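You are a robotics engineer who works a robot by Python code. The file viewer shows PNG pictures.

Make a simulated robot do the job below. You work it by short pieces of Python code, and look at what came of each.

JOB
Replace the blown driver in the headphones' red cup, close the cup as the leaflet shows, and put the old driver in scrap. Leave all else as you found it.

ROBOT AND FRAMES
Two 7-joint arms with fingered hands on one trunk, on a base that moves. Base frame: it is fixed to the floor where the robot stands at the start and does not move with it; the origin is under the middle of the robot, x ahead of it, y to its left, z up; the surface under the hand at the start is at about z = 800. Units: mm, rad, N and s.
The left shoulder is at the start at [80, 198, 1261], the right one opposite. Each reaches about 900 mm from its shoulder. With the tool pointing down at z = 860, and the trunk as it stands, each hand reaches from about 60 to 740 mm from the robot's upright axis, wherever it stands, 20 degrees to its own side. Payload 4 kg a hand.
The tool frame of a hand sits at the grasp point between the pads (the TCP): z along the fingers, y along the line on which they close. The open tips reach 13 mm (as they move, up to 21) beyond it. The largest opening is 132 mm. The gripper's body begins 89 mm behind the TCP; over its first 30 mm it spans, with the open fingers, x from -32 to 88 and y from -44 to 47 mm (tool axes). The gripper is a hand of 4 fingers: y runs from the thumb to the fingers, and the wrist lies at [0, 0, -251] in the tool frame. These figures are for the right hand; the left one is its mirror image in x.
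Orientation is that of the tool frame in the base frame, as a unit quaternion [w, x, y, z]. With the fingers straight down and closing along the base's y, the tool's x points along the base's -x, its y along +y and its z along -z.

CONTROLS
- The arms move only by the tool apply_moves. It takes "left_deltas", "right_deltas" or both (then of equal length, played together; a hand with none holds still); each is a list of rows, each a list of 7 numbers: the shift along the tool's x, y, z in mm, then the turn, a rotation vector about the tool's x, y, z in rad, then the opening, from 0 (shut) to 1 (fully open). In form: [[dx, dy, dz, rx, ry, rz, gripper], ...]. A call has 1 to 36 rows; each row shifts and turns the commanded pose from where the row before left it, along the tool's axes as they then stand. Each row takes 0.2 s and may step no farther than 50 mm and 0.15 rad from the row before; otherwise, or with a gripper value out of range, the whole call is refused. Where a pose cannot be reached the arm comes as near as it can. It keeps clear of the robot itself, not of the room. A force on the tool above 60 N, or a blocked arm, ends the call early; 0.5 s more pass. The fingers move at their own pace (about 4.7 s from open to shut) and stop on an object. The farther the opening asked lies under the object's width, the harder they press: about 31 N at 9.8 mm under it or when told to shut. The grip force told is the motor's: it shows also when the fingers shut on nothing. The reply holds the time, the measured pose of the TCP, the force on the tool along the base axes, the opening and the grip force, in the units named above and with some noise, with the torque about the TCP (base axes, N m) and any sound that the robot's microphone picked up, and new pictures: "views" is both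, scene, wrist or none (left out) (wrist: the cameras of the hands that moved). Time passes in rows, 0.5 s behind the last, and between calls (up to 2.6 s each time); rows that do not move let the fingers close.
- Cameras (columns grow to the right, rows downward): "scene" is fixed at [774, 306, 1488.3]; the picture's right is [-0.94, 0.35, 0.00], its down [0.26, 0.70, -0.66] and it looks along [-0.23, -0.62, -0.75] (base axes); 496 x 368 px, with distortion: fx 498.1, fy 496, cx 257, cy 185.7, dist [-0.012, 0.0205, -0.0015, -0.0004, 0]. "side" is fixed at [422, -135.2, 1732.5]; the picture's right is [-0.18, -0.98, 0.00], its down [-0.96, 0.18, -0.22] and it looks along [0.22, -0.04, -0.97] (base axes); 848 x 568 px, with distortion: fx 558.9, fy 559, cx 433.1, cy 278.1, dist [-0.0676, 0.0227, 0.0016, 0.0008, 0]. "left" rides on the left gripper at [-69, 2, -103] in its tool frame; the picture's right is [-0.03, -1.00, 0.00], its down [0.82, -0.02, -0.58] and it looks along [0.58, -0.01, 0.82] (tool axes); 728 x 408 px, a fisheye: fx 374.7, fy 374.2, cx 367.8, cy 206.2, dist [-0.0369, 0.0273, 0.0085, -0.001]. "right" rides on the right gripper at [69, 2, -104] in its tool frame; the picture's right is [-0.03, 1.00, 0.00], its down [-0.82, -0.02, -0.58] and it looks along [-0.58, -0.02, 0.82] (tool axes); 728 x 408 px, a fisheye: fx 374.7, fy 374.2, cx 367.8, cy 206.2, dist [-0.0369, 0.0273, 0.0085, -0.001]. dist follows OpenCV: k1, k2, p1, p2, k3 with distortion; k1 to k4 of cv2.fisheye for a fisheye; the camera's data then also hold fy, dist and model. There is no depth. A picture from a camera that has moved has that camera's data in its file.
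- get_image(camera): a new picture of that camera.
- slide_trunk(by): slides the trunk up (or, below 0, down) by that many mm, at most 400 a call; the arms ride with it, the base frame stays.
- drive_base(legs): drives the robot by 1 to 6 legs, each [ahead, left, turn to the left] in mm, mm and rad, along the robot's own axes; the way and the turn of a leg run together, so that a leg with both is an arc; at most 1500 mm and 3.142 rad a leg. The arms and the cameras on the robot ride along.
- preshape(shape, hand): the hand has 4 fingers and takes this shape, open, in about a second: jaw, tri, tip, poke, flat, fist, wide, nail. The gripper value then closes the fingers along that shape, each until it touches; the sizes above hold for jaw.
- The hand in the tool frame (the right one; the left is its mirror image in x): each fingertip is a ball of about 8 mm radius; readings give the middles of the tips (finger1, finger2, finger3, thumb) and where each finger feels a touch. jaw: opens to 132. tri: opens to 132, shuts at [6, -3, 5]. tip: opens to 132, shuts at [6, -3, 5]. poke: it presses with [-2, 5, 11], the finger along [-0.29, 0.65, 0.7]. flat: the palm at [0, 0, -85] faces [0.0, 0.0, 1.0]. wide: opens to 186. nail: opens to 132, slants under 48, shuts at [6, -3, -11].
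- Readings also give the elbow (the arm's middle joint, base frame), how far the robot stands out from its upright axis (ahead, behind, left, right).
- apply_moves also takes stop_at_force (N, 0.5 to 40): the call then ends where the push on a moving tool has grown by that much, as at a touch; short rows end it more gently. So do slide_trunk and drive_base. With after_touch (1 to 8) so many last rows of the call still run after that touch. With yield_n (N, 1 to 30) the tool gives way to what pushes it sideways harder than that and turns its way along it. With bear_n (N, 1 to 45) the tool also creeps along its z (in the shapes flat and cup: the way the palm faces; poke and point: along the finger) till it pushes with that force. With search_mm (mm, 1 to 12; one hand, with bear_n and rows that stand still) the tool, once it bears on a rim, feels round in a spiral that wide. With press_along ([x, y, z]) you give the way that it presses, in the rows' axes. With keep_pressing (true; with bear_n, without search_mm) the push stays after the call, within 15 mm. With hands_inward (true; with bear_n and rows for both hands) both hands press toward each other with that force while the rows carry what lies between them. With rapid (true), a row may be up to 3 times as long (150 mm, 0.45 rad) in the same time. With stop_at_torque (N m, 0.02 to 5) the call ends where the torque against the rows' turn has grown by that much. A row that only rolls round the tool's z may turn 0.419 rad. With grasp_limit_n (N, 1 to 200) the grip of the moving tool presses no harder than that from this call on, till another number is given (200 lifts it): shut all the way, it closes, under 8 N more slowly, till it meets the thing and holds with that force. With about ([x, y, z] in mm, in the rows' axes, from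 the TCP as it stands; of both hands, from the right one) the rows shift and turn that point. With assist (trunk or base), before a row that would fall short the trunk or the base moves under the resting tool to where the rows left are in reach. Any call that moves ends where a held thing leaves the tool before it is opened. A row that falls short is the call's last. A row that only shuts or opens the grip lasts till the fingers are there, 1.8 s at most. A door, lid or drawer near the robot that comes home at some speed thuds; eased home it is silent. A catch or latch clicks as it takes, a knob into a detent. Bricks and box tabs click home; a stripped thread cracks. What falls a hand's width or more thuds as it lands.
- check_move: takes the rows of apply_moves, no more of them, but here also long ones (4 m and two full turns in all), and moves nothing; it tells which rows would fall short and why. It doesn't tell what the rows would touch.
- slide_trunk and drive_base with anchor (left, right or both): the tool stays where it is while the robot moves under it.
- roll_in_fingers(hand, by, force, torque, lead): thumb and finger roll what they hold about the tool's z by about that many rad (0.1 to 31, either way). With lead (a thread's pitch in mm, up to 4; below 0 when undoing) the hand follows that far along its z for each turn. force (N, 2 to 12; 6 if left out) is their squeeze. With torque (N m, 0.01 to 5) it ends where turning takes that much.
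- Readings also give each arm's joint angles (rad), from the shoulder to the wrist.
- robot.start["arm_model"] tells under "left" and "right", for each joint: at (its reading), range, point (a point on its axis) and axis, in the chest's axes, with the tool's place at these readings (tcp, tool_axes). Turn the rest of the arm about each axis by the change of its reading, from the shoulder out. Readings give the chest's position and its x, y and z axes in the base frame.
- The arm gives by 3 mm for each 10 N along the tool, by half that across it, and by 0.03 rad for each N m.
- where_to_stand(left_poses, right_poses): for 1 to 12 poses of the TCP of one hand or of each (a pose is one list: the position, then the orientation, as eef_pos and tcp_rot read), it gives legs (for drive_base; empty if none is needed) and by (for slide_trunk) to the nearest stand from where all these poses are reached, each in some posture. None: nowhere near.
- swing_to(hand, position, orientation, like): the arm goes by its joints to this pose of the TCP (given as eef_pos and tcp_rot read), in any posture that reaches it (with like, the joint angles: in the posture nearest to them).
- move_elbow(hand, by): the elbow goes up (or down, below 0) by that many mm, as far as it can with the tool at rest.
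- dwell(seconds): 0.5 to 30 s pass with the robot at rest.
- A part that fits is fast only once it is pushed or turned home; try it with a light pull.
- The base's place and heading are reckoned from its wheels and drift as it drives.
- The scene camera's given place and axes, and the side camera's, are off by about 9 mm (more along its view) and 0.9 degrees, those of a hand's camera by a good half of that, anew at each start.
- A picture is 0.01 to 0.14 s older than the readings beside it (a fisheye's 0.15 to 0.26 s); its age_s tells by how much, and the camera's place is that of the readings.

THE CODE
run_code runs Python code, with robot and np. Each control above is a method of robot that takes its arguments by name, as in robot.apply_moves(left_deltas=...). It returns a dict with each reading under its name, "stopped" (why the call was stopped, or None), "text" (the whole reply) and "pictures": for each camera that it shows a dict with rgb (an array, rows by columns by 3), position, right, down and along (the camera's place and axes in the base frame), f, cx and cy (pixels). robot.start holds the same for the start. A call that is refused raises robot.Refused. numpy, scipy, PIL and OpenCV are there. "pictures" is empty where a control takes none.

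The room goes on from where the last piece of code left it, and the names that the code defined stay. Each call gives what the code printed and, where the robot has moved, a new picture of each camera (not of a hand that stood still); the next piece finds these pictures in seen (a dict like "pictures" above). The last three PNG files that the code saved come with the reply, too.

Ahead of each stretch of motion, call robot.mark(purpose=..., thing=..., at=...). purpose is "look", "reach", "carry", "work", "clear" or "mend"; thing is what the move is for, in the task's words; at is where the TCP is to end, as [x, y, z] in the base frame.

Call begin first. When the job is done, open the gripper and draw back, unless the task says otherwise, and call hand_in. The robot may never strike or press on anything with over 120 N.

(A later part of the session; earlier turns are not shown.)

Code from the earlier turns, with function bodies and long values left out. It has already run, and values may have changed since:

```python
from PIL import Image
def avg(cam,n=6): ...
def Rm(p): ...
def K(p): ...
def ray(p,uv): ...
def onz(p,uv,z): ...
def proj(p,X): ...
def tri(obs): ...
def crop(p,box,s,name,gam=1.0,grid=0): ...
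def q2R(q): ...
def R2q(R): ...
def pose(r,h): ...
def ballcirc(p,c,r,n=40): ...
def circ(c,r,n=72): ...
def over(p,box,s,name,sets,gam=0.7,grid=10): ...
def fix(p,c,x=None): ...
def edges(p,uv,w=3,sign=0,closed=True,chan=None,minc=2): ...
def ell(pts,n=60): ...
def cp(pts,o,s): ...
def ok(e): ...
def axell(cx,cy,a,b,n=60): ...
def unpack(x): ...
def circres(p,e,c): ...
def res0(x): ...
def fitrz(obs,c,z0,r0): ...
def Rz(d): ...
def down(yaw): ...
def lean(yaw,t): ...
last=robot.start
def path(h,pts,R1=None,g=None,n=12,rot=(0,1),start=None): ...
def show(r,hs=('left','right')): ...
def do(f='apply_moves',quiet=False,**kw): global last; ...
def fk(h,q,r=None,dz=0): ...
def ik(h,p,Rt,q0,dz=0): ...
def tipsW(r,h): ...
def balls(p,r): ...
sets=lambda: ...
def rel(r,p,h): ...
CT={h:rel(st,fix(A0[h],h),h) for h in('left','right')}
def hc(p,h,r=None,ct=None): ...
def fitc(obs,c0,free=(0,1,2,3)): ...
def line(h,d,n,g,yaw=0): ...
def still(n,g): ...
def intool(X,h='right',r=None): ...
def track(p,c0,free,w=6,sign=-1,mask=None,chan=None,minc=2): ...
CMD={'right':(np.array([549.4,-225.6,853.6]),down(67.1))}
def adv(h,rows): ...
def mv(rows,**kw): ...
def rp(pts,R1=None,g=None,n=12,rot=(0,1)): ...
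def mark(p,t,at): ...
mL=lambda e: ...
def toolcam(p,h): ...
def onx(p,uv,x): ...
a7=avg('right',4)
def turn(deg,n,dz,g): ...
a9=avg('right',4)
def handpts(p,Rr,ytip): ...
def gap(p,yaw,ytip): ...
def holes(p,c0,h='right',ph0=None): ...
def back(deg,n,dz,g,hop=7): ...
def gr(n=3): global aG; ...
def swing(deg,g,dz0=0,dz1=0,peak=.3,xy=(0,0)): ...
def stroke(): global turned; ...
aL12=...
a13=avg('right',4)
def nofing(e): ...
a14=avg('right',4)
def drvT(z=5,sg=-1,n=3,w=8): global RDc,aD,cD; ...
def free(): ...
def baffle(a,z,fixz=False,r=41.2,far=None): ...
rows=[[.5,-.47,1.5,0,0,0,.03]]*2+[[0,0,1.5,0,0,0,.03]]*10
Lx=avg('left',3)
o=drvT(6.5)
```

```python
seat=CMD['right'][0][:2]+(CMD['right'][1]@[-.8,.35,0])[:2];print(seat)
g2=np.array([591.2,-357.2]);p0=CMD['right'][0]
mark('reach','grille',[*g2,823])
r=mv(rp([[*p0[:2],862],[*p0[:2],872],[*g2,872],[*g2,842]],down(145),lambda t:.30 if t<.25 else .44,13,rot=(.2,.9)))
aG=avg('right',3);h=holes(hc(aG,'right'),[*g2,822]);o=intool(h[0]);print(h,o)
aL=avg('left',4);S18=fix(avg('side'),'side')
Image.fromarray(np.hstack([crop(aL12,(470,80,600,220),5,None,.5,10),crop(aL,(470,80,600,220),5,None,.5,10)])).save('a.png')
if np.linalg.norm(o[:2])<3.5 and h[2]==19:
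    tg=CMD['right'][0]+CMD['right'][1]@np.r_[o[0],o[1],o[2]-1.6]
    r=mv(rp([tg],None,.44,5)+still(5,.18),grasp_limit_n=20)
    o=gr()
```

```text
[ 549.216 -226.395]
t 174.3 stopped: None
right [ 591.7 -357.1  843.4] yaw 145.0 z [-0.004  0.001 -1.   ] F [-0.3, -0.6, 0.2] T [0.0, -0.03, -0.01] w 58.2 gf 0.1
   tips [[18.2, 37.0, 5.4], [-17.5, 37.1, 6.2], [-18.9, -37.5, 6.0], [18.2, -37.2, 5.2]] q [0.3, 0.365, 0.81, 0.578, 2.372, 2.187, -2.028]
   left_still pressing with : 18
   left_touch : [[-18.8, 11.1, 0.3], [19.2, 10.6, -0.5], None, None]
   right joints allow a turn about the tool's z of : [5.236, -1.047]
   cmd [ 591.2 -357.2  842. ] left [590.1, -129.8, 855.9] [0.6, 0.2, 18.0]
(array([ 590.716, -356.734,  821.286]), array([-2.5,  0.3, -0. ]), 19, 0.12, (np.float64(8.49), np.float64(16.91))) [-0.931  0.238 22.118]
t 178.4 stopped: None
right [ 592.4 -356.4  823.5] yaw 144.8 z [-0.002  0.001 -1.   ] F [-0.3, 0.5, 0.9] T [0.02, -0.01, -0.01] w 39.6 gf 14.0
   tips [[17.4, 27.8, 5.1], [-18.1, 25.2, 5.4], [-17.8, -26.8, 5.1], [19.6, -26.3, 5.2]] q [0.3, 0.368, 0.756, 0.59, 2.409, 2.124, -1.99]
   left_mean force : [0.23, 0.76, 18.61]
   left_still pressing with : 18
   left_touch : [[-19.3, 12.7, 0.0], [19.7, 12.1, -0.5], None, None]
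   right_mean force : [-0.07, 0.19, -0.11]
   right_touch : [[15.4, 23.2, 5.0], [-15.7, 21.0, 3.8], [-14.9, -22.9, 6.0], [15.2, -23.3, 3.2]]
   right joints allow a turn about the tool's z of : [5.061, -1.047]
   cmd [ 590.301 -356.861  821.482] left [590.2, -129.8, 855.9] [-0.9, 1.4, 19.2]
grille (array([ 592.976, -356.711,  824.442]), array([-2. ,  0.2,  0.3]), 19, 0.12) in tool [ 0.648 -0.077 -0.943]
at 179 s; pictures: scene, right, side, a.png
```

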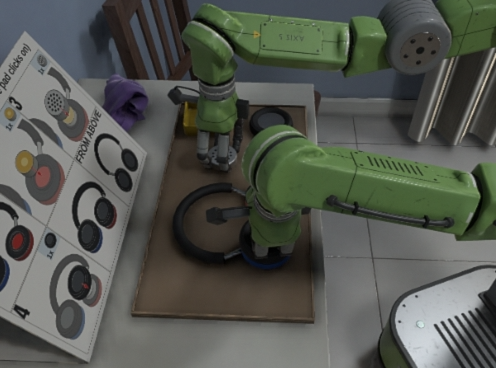

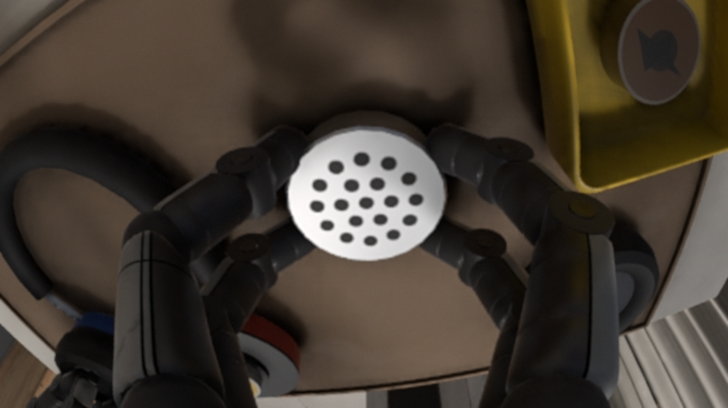

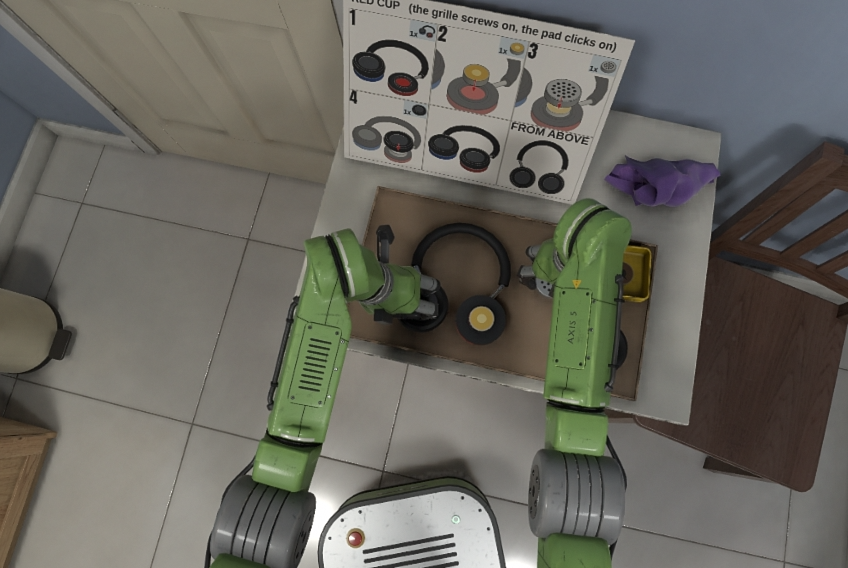

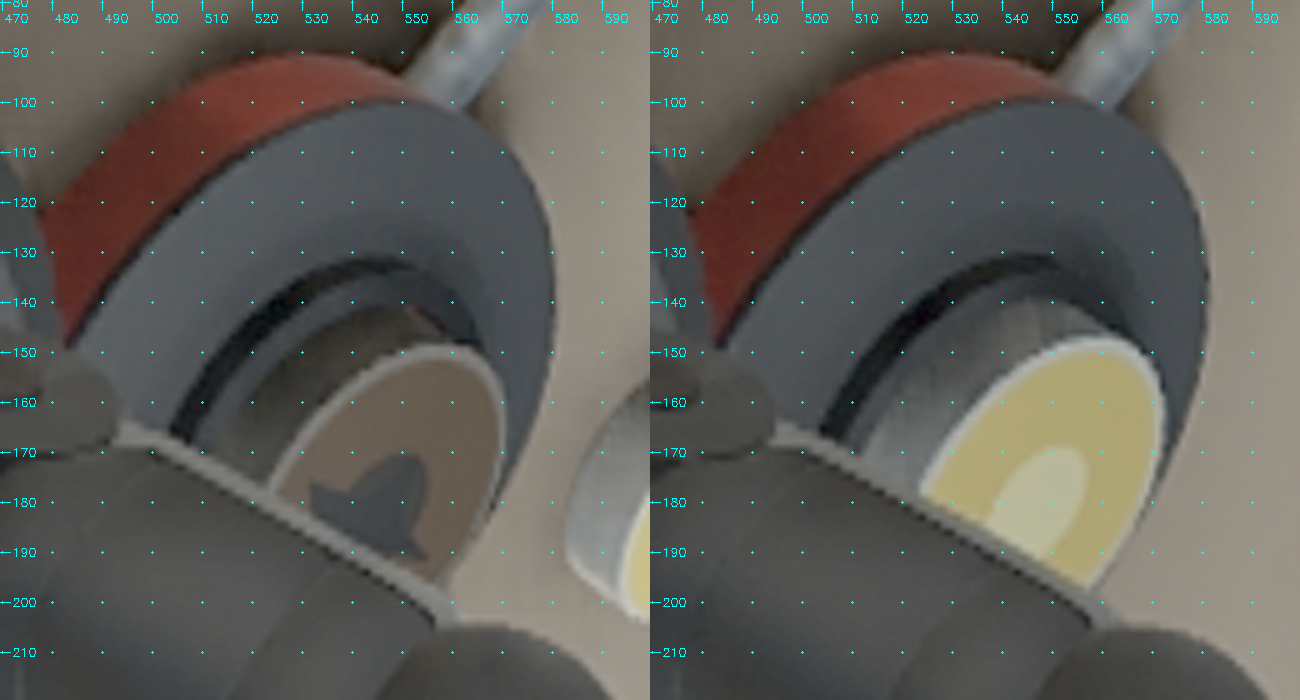

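```python
p0=CMD['right'][0]
print([(z,round(gap([*seat,z],170,26.5))) for z in(846,860,872)])
rows=rp([[*p0[:2],850],[*p0[:2],870],[*seat,872],[*seat,859]],down(170),.18,14,rot=(.15,.9))
print(robot.check_move(right_deltas=rows)['text'])
mark('carry','grille',[*seat,846])
r=mv(rows)
o=gr();b=baffle(aG,32,far=122);print(b,baffle(aG,b[0][2]-2.9,True,far=122))
crop(aG,(230,40,510,290),4.5,'a.png',.6,20);
```

```text
[(846, 17), (860, 14), (872, 14)]
every row is in reach
right fingertips at the last pose, as now bent (base frame): [[562.0, -257.0, 855.0], [527.0, -249.0, 855.0], [536.0, -196.0, 855.0], [573.0, -203.0, 855.0]]
t 183.8 stopped: None
right [ 549.8 -225.7  859. ] yaw 170.1 z [-0.001 -0.006 -1.   ] F [0.7, 0.1, -0.7] T [-0.02, 0.01, 0.01] w 39.6 gf 14.2
   tips [[17.4, 27.8, 5.1], [-18.1, 25.2, 5.4], [-17.8, -26.8, 5.1], [19.6, -26.3, 5.2]] q [0.056, -0.005, 1.161, 0.698, 2.26, 2.353, -2.332]
   left_still pressing with : 18
   left_touch : [[-19.3, 11.8, -0.4], [19.1, 10.7, 0.2], None, None]
   right_touch : [[16.4, 22.8, 5.0], [-14.6, 22.4, 4.0], [-14.5, -23.0, 5.5], [16.5, -22.9, 2.6]]
   right joints allow a turn about the tool's z of : [5.76, -0.698]
   cmd [ 549.216 -226.395  859.   ] left [590.2, -129.7, 855.9] [-0.1, 0.2, 18.8]
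grille (array([ 550.505, -225.719,  860.028]), array([23.3, -0.3,  0.3]), 19, 0.13) in tool [ 0.698 -0.096 -1.028]
(array([-2.29,  0.18, 35.28]), 0.12, 41) (array([-1.64,  0.24, 32.38]), 0.18, 41)
at 184 s; pictures: scene, right, side, a.png
```

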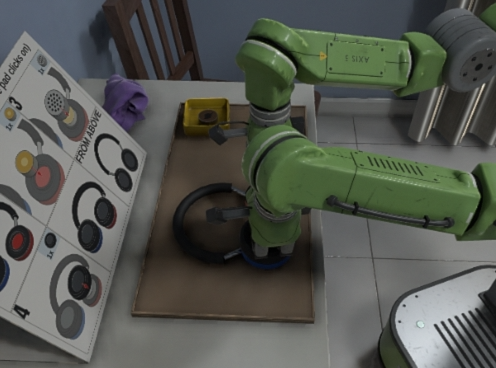

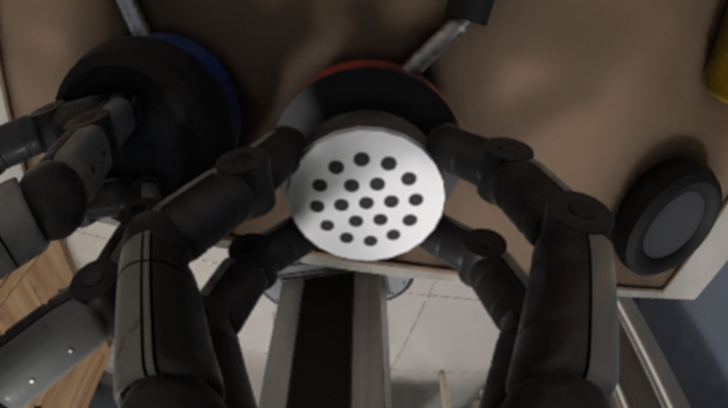

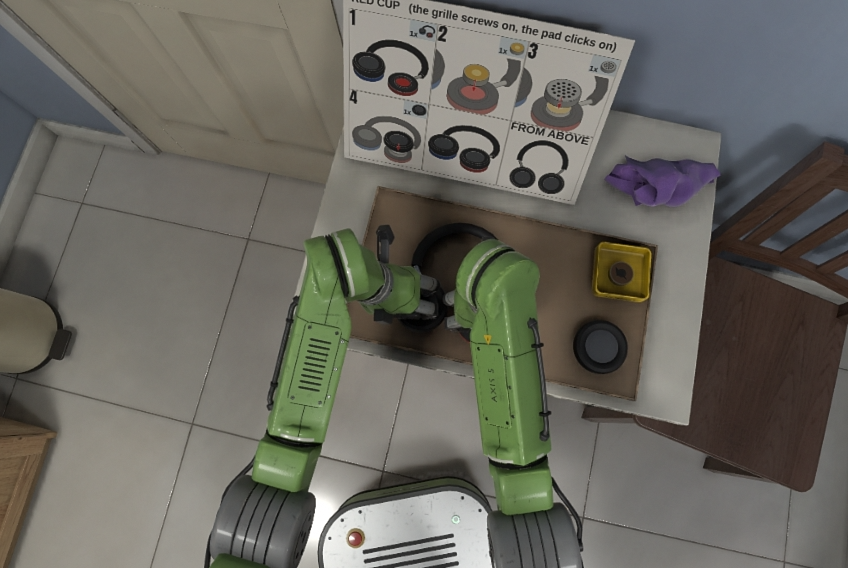

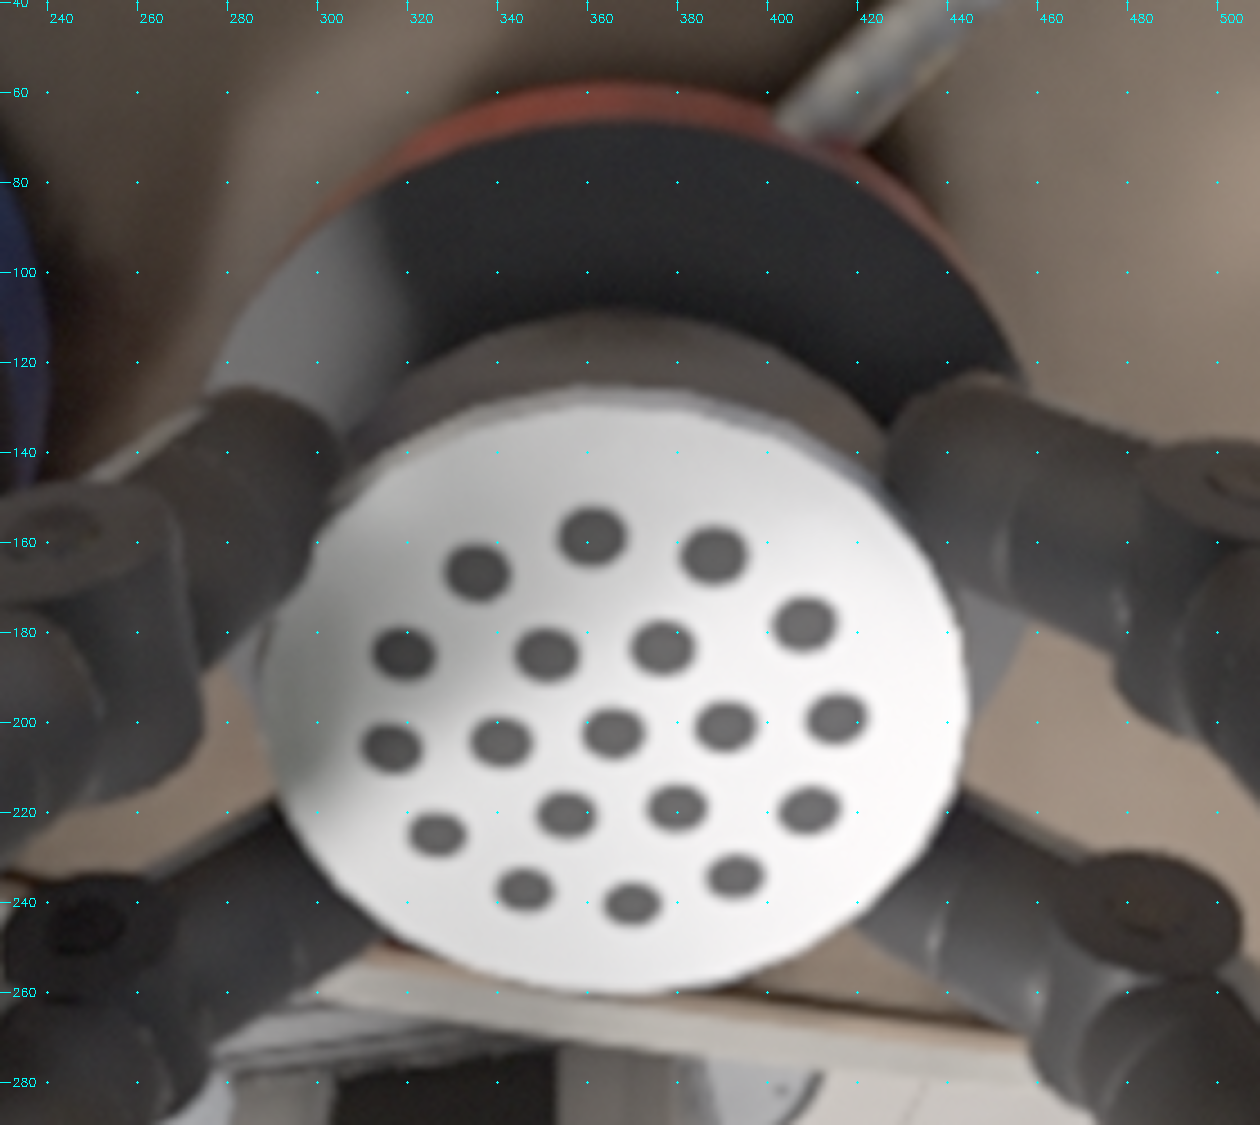

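```python
rows=[[-1.1,.15,2,0,0,0,.18]]*2+[[0,0,1.5,0,0,0,.18]]*9
mark('carry','grille',[*seat,846])
r=mv(rows,stop_at_force=3)
def gh():
    o=gr();b=baffle(aG,o[2]+17,far=120);b2=baffle(aG,b[0][2]-2.9,True,far=120)
    print('above home %.1f'%(b[0][2]-o[2]-19.4),'offset',(b2[0][:2]+[.15,-.1]-o[:2]).round(2),b[1:]);return o
o=gh()
Lx=avg('left',3);crop(Lx,(460,70,640,230),7,'b.png',.5,10);
```

```text
t 186.7 stopped: stopped in row 11 (right hand): the force on the tool changed by as much as was asked; the commanded pose now lies on the row's line, as far along as the tool got
right [ 546.6 -225.1  844.7] yaw 170.1 z [-0.    -0.004 -1.   ] F [-1.3, 0.6, 1.5] T [0.05, -0.06, 0.0] w 39.7 gf 17.5
   tips [[17.4, 27.8, 5.1], [-18.1, 24.9, 4.0], [-18.5, -26.1, 4.3], [19.6, -26.3, 5.2]] q [0.058, -0.023, 1.127, 0.724, 2.29, 2.309, -2.304]
   left_still pressing with : 18
   left_touch : [[-18.9, 11.9, -0.5], [19.0, 10.0, 0.4], None, None]
   right_touch : [[16.7, 23.4, 3.9], [-14.5, 22.8, 4.1], [-14.4, -21.3, 4.0], [16.4, -22.9, 4.0]]
   right joints allow a turn about the tool's z of : [5.76, -0.873]
   stopped in row 11 (right hand) : the force on the tool changed by as much as was asked; the commanded pose now lies on the row's line, as far along as the tool got
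   cmd [ 546.997 -226.308  844.7  ] left [590.1, -129.8, 855.8] [0.7, -0.9, 18.1]
grille (array([ 547.774, -225.214,  846.003]), array([23.5, -0. ,  0.3]), 19, 0.11) in tool [ 1.177 -0.084 -1.303]
above home 3.8 offset [-0.44 -0.07] (0.1, 36)
at 187 s; pictures: scene, right, side, b.png
```

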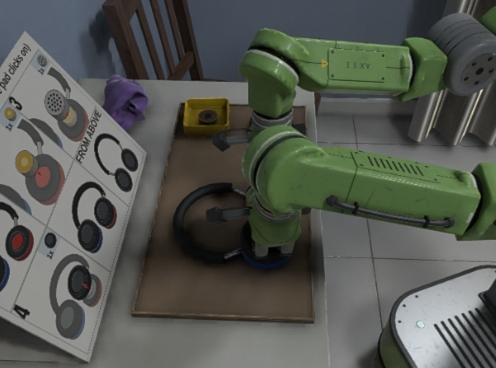

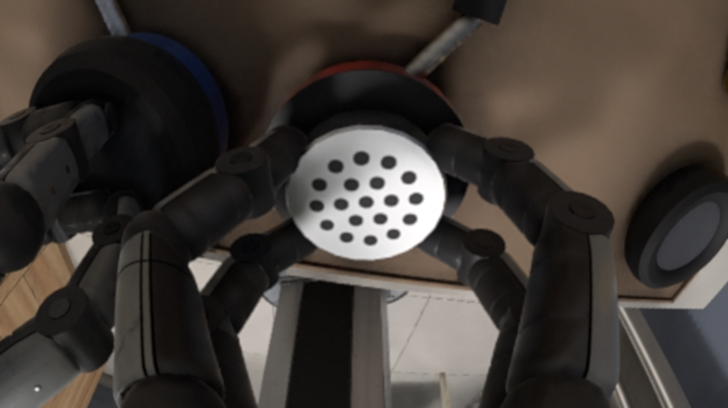

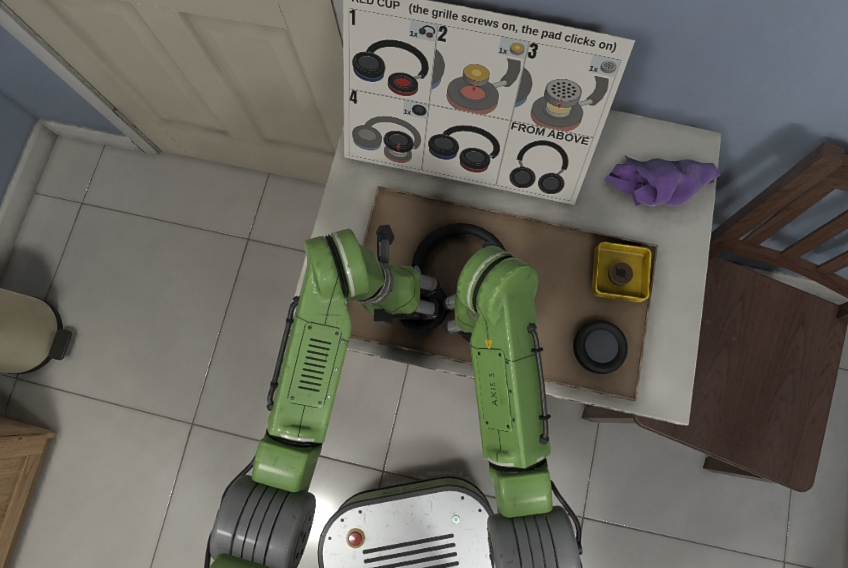

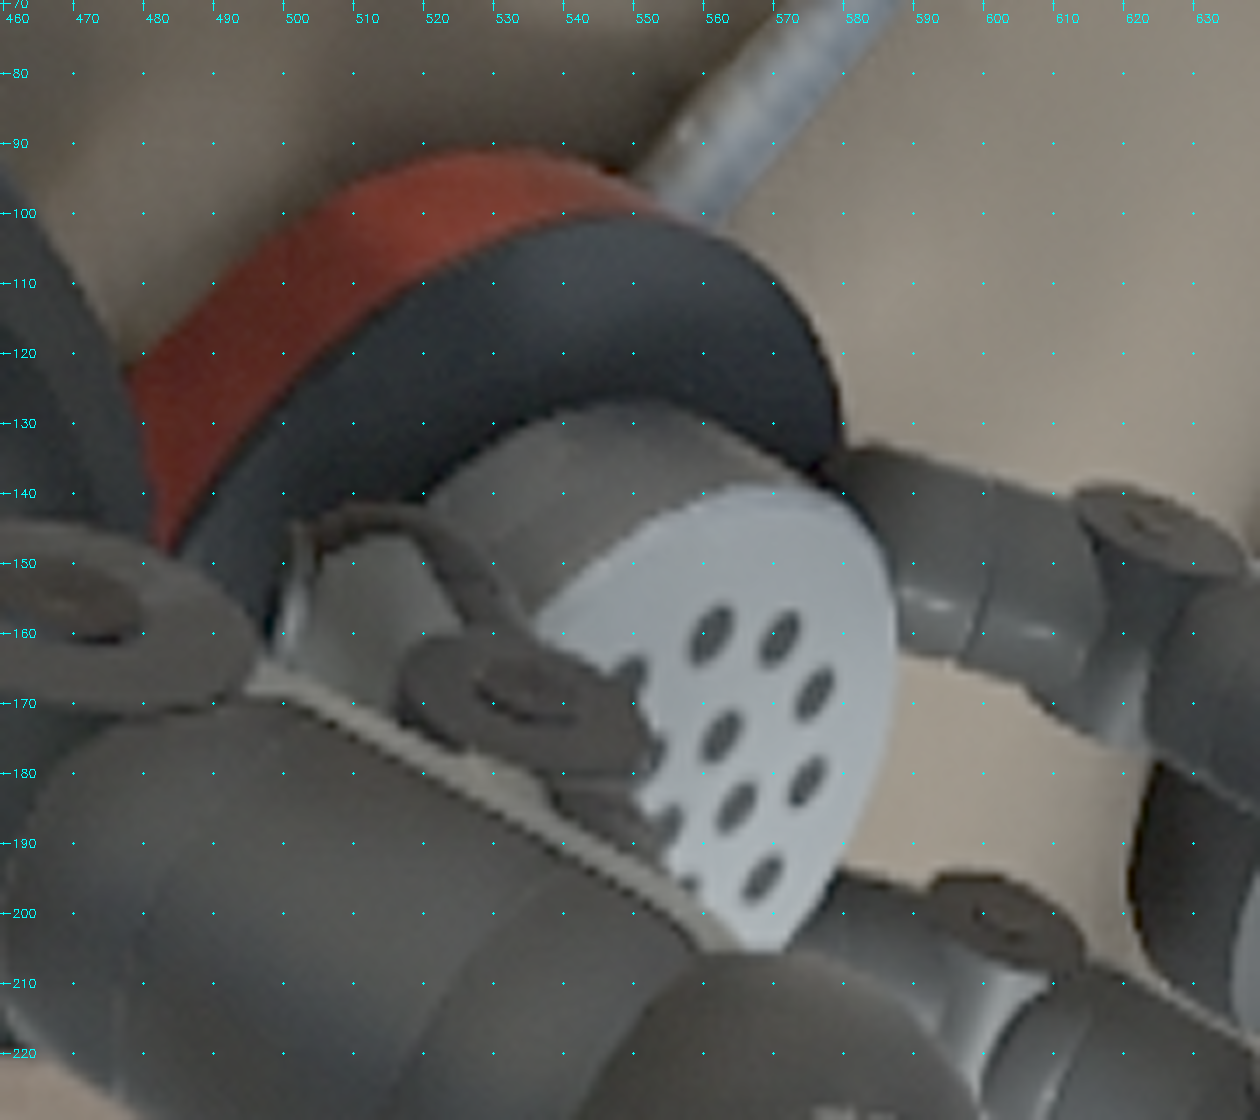

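```python
def yawnow():
    Rr=pose(last,'right')[1];return np.degrees(np.arctan2(-Rr[1,0],-Rr[0,0]))
def cw(deg,step,g=.18):
    a=np.radians(deg);n=int(np.ceil(a/step));w=np.r_[.5,np.ones(n-1),.5];w*=a/w.sum()
    return [[0,0,0,0,0,float(x),g] for x in w]
mark('work','grille: screw it on',[548,-226,844])
y0=yawnow()
r=mv(still(1,.18)+cw(200,.14),bear_n=4,stop_at_torque=.25,about=[1.0,0,0])
on=y0-yawnow();print(on);o=gh()
```

```text
t 193.0 stopped: None
right [ 548.2 -228.3  842.6] yaw -30.1 z [ 0.003  0.003 -1.   ] F [1.4, 1.2, 2.9] T [-0.01, 0.02, 0.02] w 39.7 gf 19.9
   tips [[17.7, 27.6, 3.9], [-18.1, 24.9, 4.0], [-18.6, -25.0, 4.3], [20.0, -26.1, 4.2]] q [0.061, 0.215, 0.529, 1.257, 2.03, 2.656, 0.923]
   left_still pressing with : 18
   left_touch : [[-19.0, 10.7, 0.0], [18.7, 11.0, -0.2], None, None]
   right_touch : [[17.2, 23.1, 4.5], [-14.6, 20.6, 4.2], [-15.2, -21.9, 4.1], [16.4, -23.0, 3.1]]
   right joints allow a turn about the tool's z of : [2.269, -4.363]
   cmd [ 546.997 -226.308  842.6  ] left [589.9, -130.0, 855.9] [-0.4, 0.6, 17.8]
200.258647200224
grille (array([ 546.855, -227.711,  844.38 ]), array([ 3.3,  0.1, -0. ]), 19, 0.14) in tool [ 1.457 -0.158 -1.782]
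above home 1.6 offset [-0.14 -0.07] (0.08, 36)
at 193 s; pictures: scene, right, side
```

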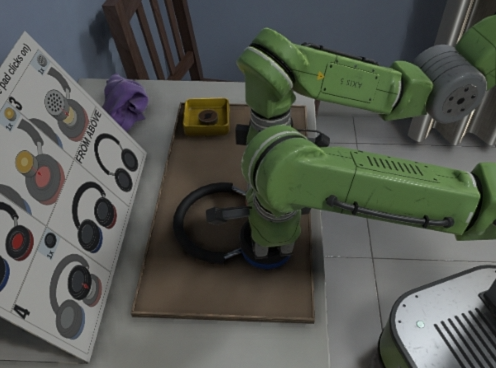

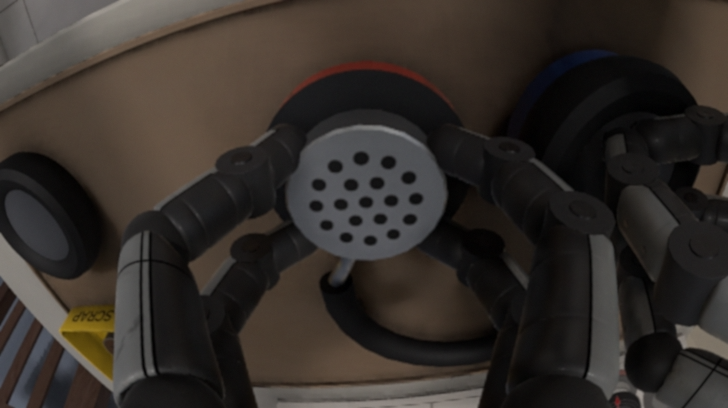

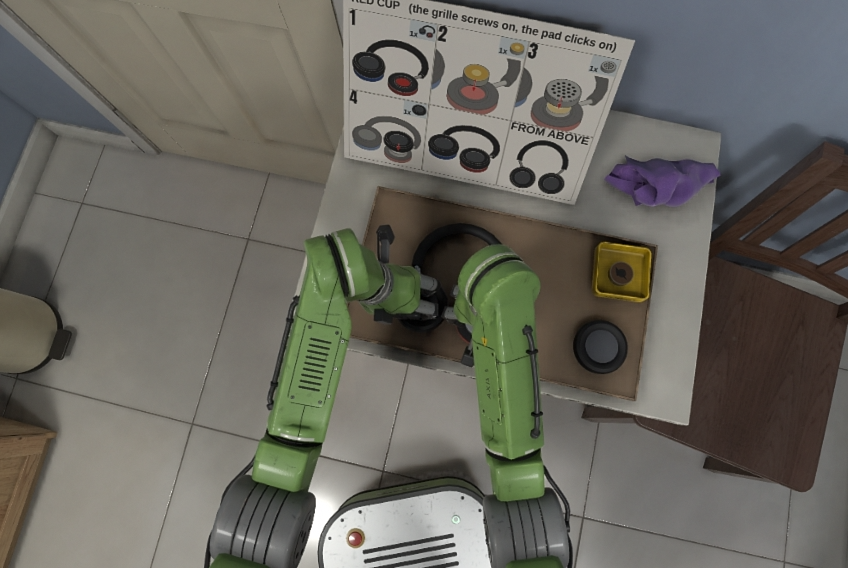

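```python
def reswing(o,deg=200,up=0):
    p,Rr=pose(last,'right');CMD['right']=(p,CMD['right'][1]);xy=(Rr@np.r_[o[:2],0])[:2]
    r=mv([[0,0,-.5,0,0,0,.41]]*2+still(2,.41)+swing(deg,.41,7,-7+up,xy=xy),stop_at_torque=.5)
    return gh()
mark('work','grille: screw it on',[548,-226,844])
o=reswing(o,200,2)
```

```text
t 198.2 stopped: None
right [ 547.8 -224.9  843.6] yaw 170.4 z [-0.004 -0.004 -1.   ] F [-1.0, -1.1, -0.1] T [0.04, 0.01, -0.01] w 52.8 gf 0.1
   tips [[17.5, 36.2, 5.9], [-17.2, 35.4, 5.7], [-17.8, -35.2, 4.9], [18.0, -34.9, 6.0]] q [0.056, -0.016, 1.131, 0.71, 2.29, 2.307, -2.304]
   left_still pressing with : 18
   left_touch : [[-19.2, 10.4, -0.1], [19.0, 10.8, 0.6], None, None]
   right joints allow a turn about the tool's z of : [5.76, -0.873]
   cmd [ 546.86  -227.705  845.6  ] left [590.0, -130.0, 855.9] [0.6, -0.4, 17.6]
grille (array([ 547.832, -225.169,  843.958]), array([3.4, 0. , 0.2]), 19, 0.11) in tool [ 0.075  0.261 -0.357]
above home 2.4 offset [-0.18 -0.04] (0.12, 35)
at 198 s; pictures: scene, right, side
```

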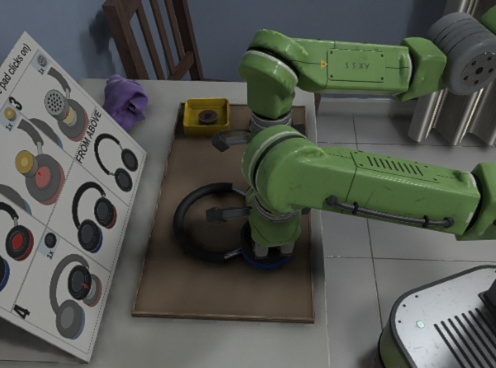

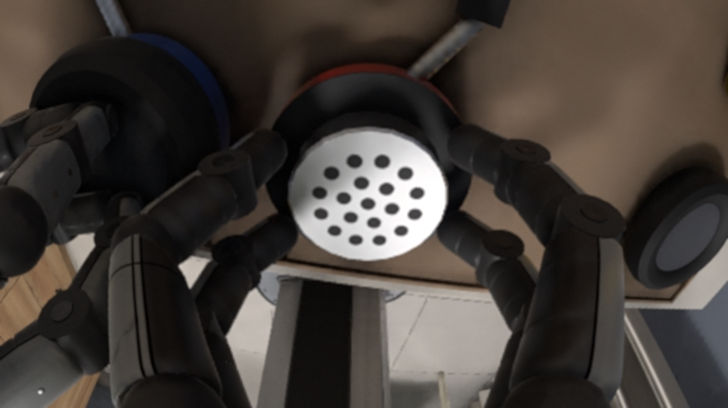

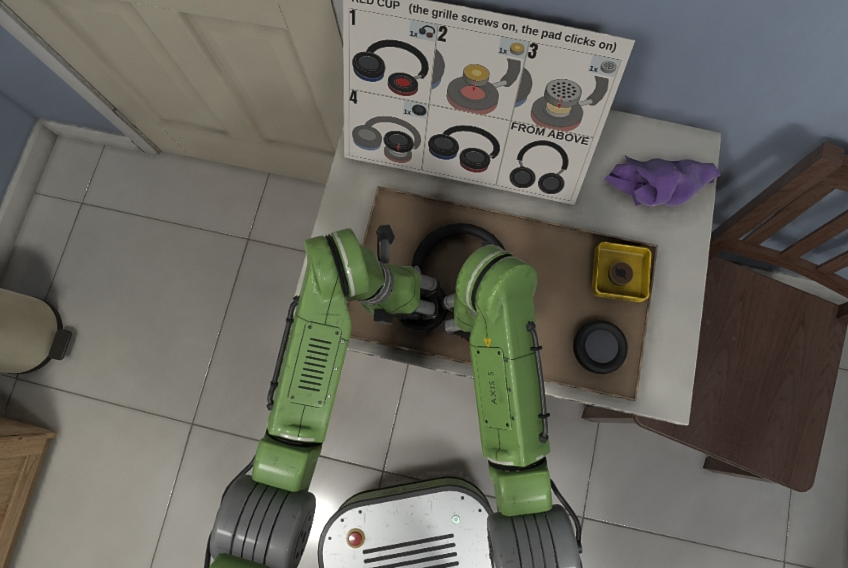

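```python
mark('work','grille: screw it on',[548,-226,843.5])
r=mv([[0,.2,-1.4,0,0,0,.41]]+still(4,.18),grasp_limit_n=14)
y0=yawnow()
r=mv(cw(200,.2),bear_n=3,stop_at_torque=.25)
on+=y0-yawnow();print(on);o=gh()
if not r['stopped']: o=reswing(o,200,2)
```

```text
t 200.6 stopped: None
right [ 547.7 -226.1  844.6] yaw 170.1 z [-0.003 -0.006 -1.   ] F [1.0, 0.6, -1.4] T [-0.02, 0.01, 0.02] w 37.9 gf 9.7
   tips [[17.9, 27.6, 5.9], [-17.9, 26.9, 5.8], [-17.9, -27.3, 4.6], [18.7, -25.7, 5.1]] q [0.058, -0.016, 1.133, 0.709, 2.288, 2.311, -2.306]
   left_mean force : [-0.56, -0.33, 18.77]
   left_still pressing with : 18
   left_touch : [[-19.2, 11.1, 0.6], [19.6, 12.3, -0.9], [20.7, -9.6, 9.9], None]
   right_mean force : [0.34, 0.57, -0.14]
   right_touch : [[16.6, 21.8, 4.4], [-14.9, 22.7, 3.4], [-15.9, -21.3, 2.9], [15.2, -23.1, 3.8]]
   right joints allow a turn about the tool's z of : [5.76, -0.873]
   cmd [ 546.826 -227.902  847.   ] left [590.1, -129.8, 856.0] [-0.4, 0.8, 19.3]
t 204.8 stopped: None
right [ 547.5 -225.4  842.9] yaw -29.9 z [ 0.  0. -1.] F [-1.1, -0.8, 2.7] T [0.02, 0.01, 0.06] w 38.7 gf 13.6
   tips [[17.9, 27.6, 5.9], [-18.9, 26.1, 5.5], [-17.4, -26.0, 4.4], [18.7, -25.7, 5.1]] q [0.059, 0.209, 0.532, 1.257, 2.032, 2.655, 0.925]
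   left_still pressing with : 18
   left_touch : [[-18.9, 10.2, 0.0], [18.3, 11.7, -0.3], None, None]
   right_touch : [[14.7, 21.9, 3.9], [-15.5, 22.1, 4.4], [-16.7, -22.5, 3.6], [15.8, -21.4, 3.5]]
   right joints allow a turn about the tool's z of : [2.269, -4.363]
   cmd [ 547.5 -225.4  842.9] left [589.9, -129.9, 855.9] [1.2, -0.8, 18.0]
400.2955445855987
grille (array([ 547.582, -225.482,  844.512]), array([-16.4,  -0.2,   0. ]), 19, 0.11) in tool [-0.112 -0.031 -1.612]
above home 1.6 offset [-0.23 -0.05] (0.07, 35)
t 210.2 stopped: None
right [ 547.6 -226.8  843.4] yaw 170.2 z [-0.004 -0.004 -1.   ] F [0.0, -0.4, 0.0] T [0.02, 0.03, 0.05] w 54.6 gf 0.1
   tips [[18.2, 34.8, 4.4], [-17.6, 36.2, 5.3], [-18.0, -35.1, 5.0], [19.0, -35.6, 4.6]] q [0.059, -0.017, 1.138, 0.703, 2.292, 2.306, -2.306]
   left_still pressing with : 18
   left_touch : [[-19.0, 10.4, 1.1], [19.2, 11.1, 0.2], None, None]
   right joints allow a turn about the tool's z of : [5.76, -0.873]
   cmd [ 547.582 -225.482  845.9  ] left [589.9, -130.0, 855.9] [-0.3, -0.4, 18.1]
grille (array([ 547.804, -226.364,  842.67 ]), array([-16.5,   0.2,   0.1]), 19, 0.11) in tool [ 0.13  -0.467  0.727]
above home 0.8 offset [-0.13 -0.07] (0.12, 35)
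at 210 s; pictures: scene, side
```

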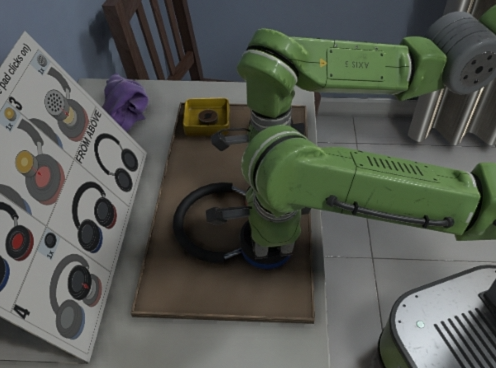

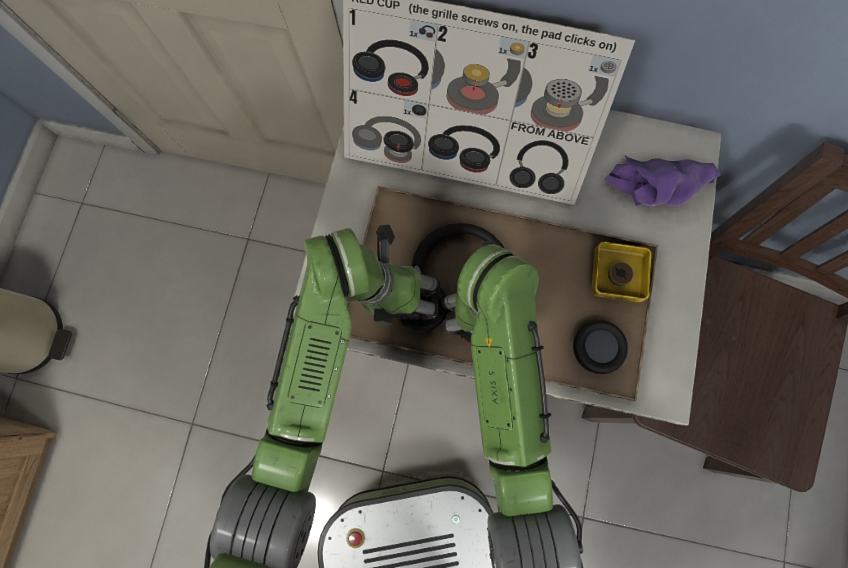

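```python
mark('work','grille: screw it on',[548,-226,843.5])
r=mv([[0,-.3,-1.9,0,0,0,.41]]+still(4,.18))
y0=yawnow()
r=mv(cw(200,.11),bear_n=2.5,stop_at_torque=.2)
on+=y0-yawnow();print(on);o=gh()
if not r['stopped']: o=reswing(o,200,2)
```

```text
t 212.0 stopped: None
right [ 548.5 -226.5  843.1] yaw 170.1 z [-0.004 -0.002 -1.   ] F [0.1, 1.2, 0.6] T [0.01, 0.03, 0.03] w 40.1 gf 14.2
   tips [[17.7, 27.3, 5.1], [-17.8, 27.3, 5.0], [-18.2, -26.8, 5.1], [18.8, -26.9, 3.9]] q [0.059, -0.016, 1.14, 0.702, 2.29, 2.309, -2.304]
   left_mean force : [-0.51, -0.29, 18.69]
   left_still pressing with : 18
   left_touch : [[-18.7, 9.7, 0.4], [19.6, 10.9, -0.1], None, None]
   right_mean force : [0.89, 0.7, 0.05]
   right_touch : [[16.2, 22.3, 3.7], [-16.0, 23.2, 3.6], [-16.1, -23.0, 4.3], [16.6, -22.2, 5.1]]
   right joints allow a turn about the tool's z of : [5.76, -0.873]
   cmd [ 547.634 -225.187  847.8  ] left [589.9, -130.0, 855.9] [0.1, -0.4, 18.2]
t 219.0 stopped: None
right [ 547.6 -225.6  842.8] yaw -29.9 z [-0.005 -0.005 -1.   ] F [-0.9, 2.0, 1.1] T [0.0, 0.08, 0.04] w 40.1 gf 15.0
   tips [[17.7, 27.3, 5.1], [-18.5, 26.7, 4.2], [-18.2, -26.8, 5.1], [18.8, -26.9, 3.9]] q [0.058, 0.209, 0.545, 1.243, 2.018, 2.665, 0.913]
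   left_still pressing with : 18
   left_touch : [[-19.5, 10.3, 0.7], [18.4, 22.1, -3.1], None, None]
   right_touch : [[15.4, 22.6, 2.8], [-16.2, 23.1, 3.6], [-15.9, -21.7, 3.4], [17.3, -21.8, 5.3]]
   right joints allow a turn about the tool's z of : [2.269, -4.363]
   cmd [ 547.634 -225.187  842.8  ] left [590.1, -130.0, 855.8] [-1.7, -1.6, 18.0]
600.3329001097015
grille (array([ 547.931, -225.662,  842.639]), array([22.9, -0.3,  0.2]), 19, 0.11) in tool [-0.319  0.112  0.159]
above home 1.3 offset [-0.46 -0.01] (0.1, 35)
t 225.0 stopped: None
right [ 548.7 -227.   843. ] yaw 170.1 z [-0.002 -0.002 -1.   ] F [0.4, 0.0, 0.4] T [0.04, 0.01, 0.03] w 54.7 gf 0.0
   tips [[17.6, 34.5, 4.7], [-18.7, 35.7, 4.9], [-18.3, -35.0, 4.8], [18.2, -34.8, 4.6]] q [0.059, -0.014, 1.136, 0.698, 2.299, 2.299, -2.3]
   left_still pressing with : 18
   left_touch : [[-19.2, 10.5, 0.2], [17.6, 22.3, -1.9], None, None]
   right joints allow a turn about the tool's z of : [5.76, -0.873]
   cmd [ 547.932 -225.662  845.8  ] left [590.1, -129.9, 855.8] [-2.5, -1.0, 18.4]
grille (array([ 548.484, -226.44 ,  841.551]), array([23. ,  0.1,  0.2]), 19, 0.11) in tool [-0.306 -0.518  1.448]
above home 1.3 offset [-0.33 -0.  ] (0.09, 35)
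at 225 s; pictures: scene, side
```

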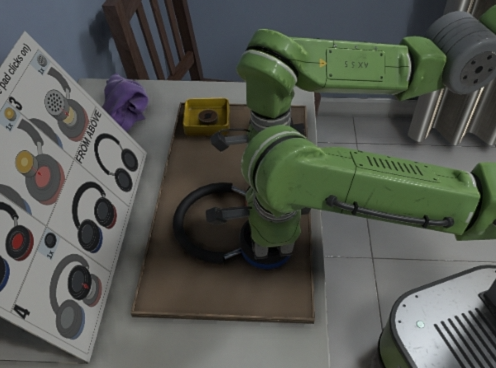

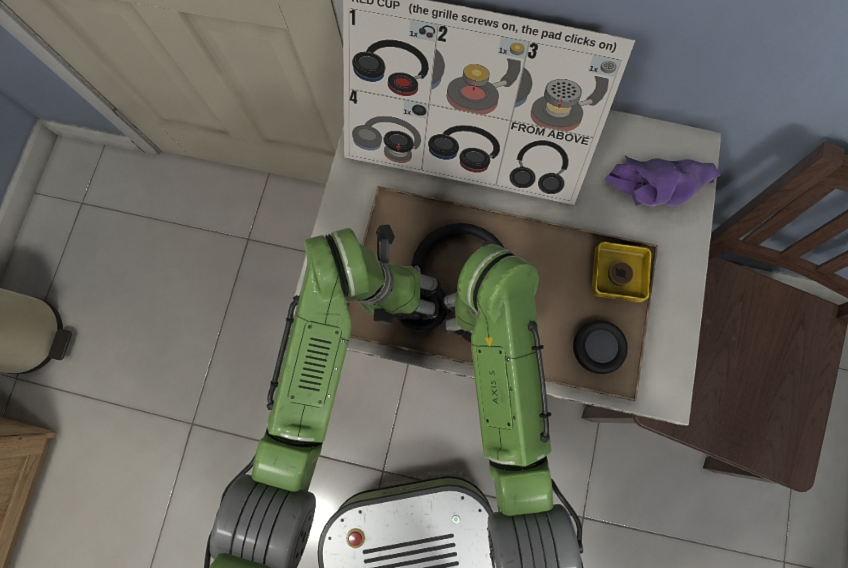

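```python
mark('work','grille: screw it tight',[548,-226,843])
r=mv([[-.2,-.4,-1.5,0,0,0,.41]]+still(4,.18))
y0=yawnow()
rows=[[0,0,0,0,0,a,.18] for a in [.06]+[.12]*7+[.06]*28]
r=mv(rows,bear_n=2.5,stop_at_torque=.2)
on+=y0-yawnow();print(on);o=gh()
```

```text
t 226.8 stopped: None
right [ 546.9 -225.9  845.1] yaw 170.1 z [-0.002 -0.002 -1.   ] F [0.7, 0.7, -0.4] T [-0.02, 0.0, 0.01] w 39.8 gf 13.8
   tips [[17.8, 26.1, 4.8], [-17.0, 27.0, 5.4], [-18.3, -27.8, 4.7], [19.2, -26.6, 4.8]] q [0.059, -0.017, 1.143, 0.696, 2.293, 2.306, -2.304]
   left_mean force : [-1.95, -0.47, 19.07]
   left_still pressing with : 18
   left_touch : [[-19.0, 10.6, 0.6], [17.8, 22.1, -3.4], None, None]
   right_mean force : [0.92, 0.01, -0.04]
   right_touch : [[14.9, 23.2, 5.2], [-15.4, 23.0, 5.0], [-15.2, -23.8, 5.3], [16.5, -23.4, 5.3]]
   right joints allow a turn about the tool's z of : [5.76, -0.873]
   cmd [ 547.805 -225.233  847.3  ] left [590.2, -129.8, 855.8] [-2.6, -0.8, 18.7]
t 233.5 stopped: stopped in row 27 (right hand): the torque grew by the amount asked; the commanded pose is now the measured one
right [ 548.1 -227.1  844.3] yaw 55.1 z [ 0.001  0.003 -1.   ] F [-2.7, -2.3, 1.4] T [-0.05, 0.04, 0.11] w 39.8 gf 13.9
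   tips [[17.8, 26.1, 4.8], [-17.0, 27.0, 5.4], [-18.1, -26.6, 3.7], [18.7, -27.0, 4.7]] q [0.061, 0.093, 0.815, 1.023, 2.155, 2.505, -0.44]
   left_still pressing with : 18
   left_touch : [[-18.6, 12.4, 0.1], [17.6, 22.1, -3.1], None, None]
   right_touch : [[15.9, 22.9, 5.1], [-14.5, 23.4, 3.5], [-16.8, -22.3, 4.6], [15.9, -21.7, 4.6]]
   right joints allow a turn about the tool's z of : [3.665, -2.793]
   stopped in row 27 (right hand) : the torque grew by the amount asked; the commanded pose is now the measured one
   cmd [ 547.805 -225.233  844.3  ] left [590.4, -129.6, 855.8] [0.1, 1.0, 19.0]
715.3351842401737
grille (array([ 548.331, -226.714,  842.717]), array([-29. ,  -0.2,   0. ]), 19, 0.12) in tool [-0.444  0.03   1.584]
above home -0.1 offset [-0.18 -0.06] (0.09, 35)
at 234 s; pictures: scene, right, side
```

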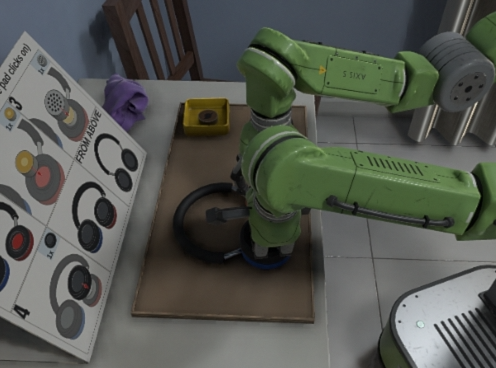

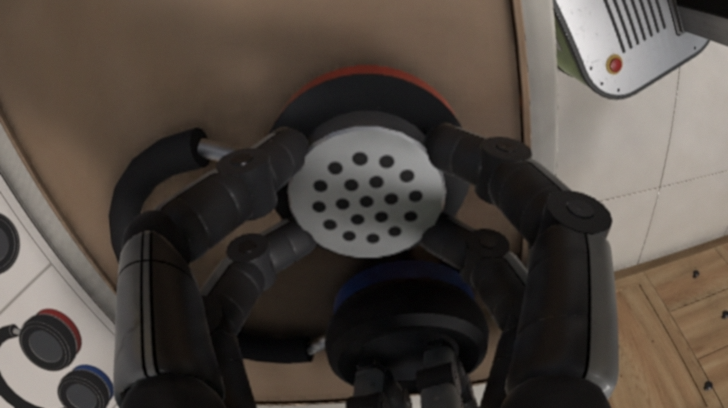

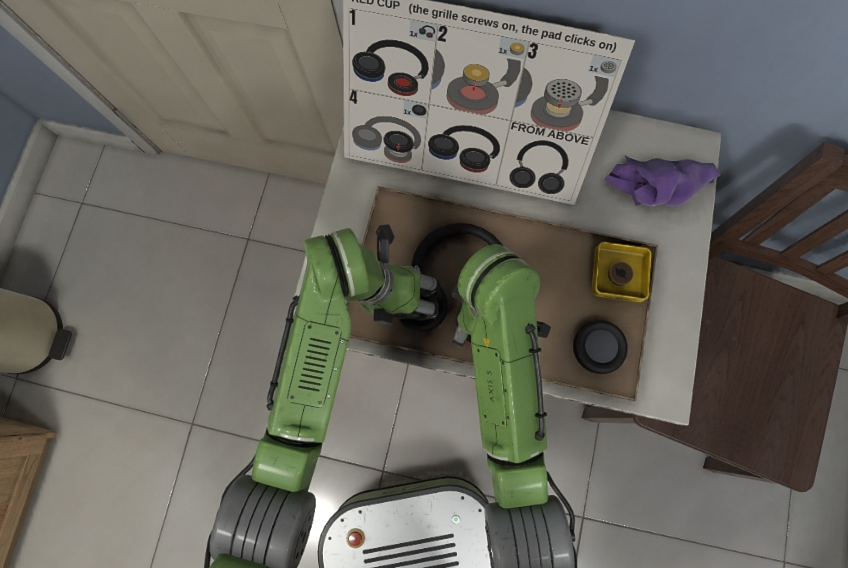

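```python
mark('work','grille: screw it tight',[548,-226,843])
y0=yawnow()
r=mv([[0,0,0,0,0,.015,.18]]*14,stop_at_torque=.22)
on+=y0-yawnow();print(on);o=gh()
```

```text
t 237.9 stopped: stopped in row 14 (right hand): the torque grew by the amount asked; the commanded pose is now the measured one
right [ 547.7 -227.2  844.5] yaw 44.8 z [ 0.002  0.001 -1.   ] F [-0.8, 0.4, 0.2] T [-0.06, 0.05, 0.26] w 39.6 gf 13.9
   tips [[17.8, 26.1, 4.8], [-17.0, 27.0, 5.4], [-17.3, -27.2, 5.1], [18.7, -27.0, 4.7]] q [0.061, 0.101, 0.787, 1.054, 2.138, 2.525, -0.276]
   left_still pressing with : 18
   left_touch : [[-18.9, 10.9, 0.0], [18.8, 21.6, -3.6], None, None]
   right_touch : [[16.3, 23.2, 4.6], [-15.9, 22.5, 4.4], [-16.7, -21.3, 4.9], [14.5, -21.5, 3.9]]
   right joints allow a turn about the tool's z of : [3.491, -2.967]
   stopped in row 14 (right hand) : the torque grew by the amount asked; the commanded pose is now the measured one
   cmd [ 547.805 -225.233  844.5  ] left [590.5, -129.6, 855.8] [-0.4, -1.5, 18.1]
725.6900438467476
grille (array([ 547.818, -226.681,  842.704]), array([21.9, -0.1, -0.2]), 19, 0.15) in tool [-0.446  0.287  1.796]
above home -0.4 offset [-0.13 -0.03] (0.06, 35)
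at 238 s; pictures: scene, right, side
```

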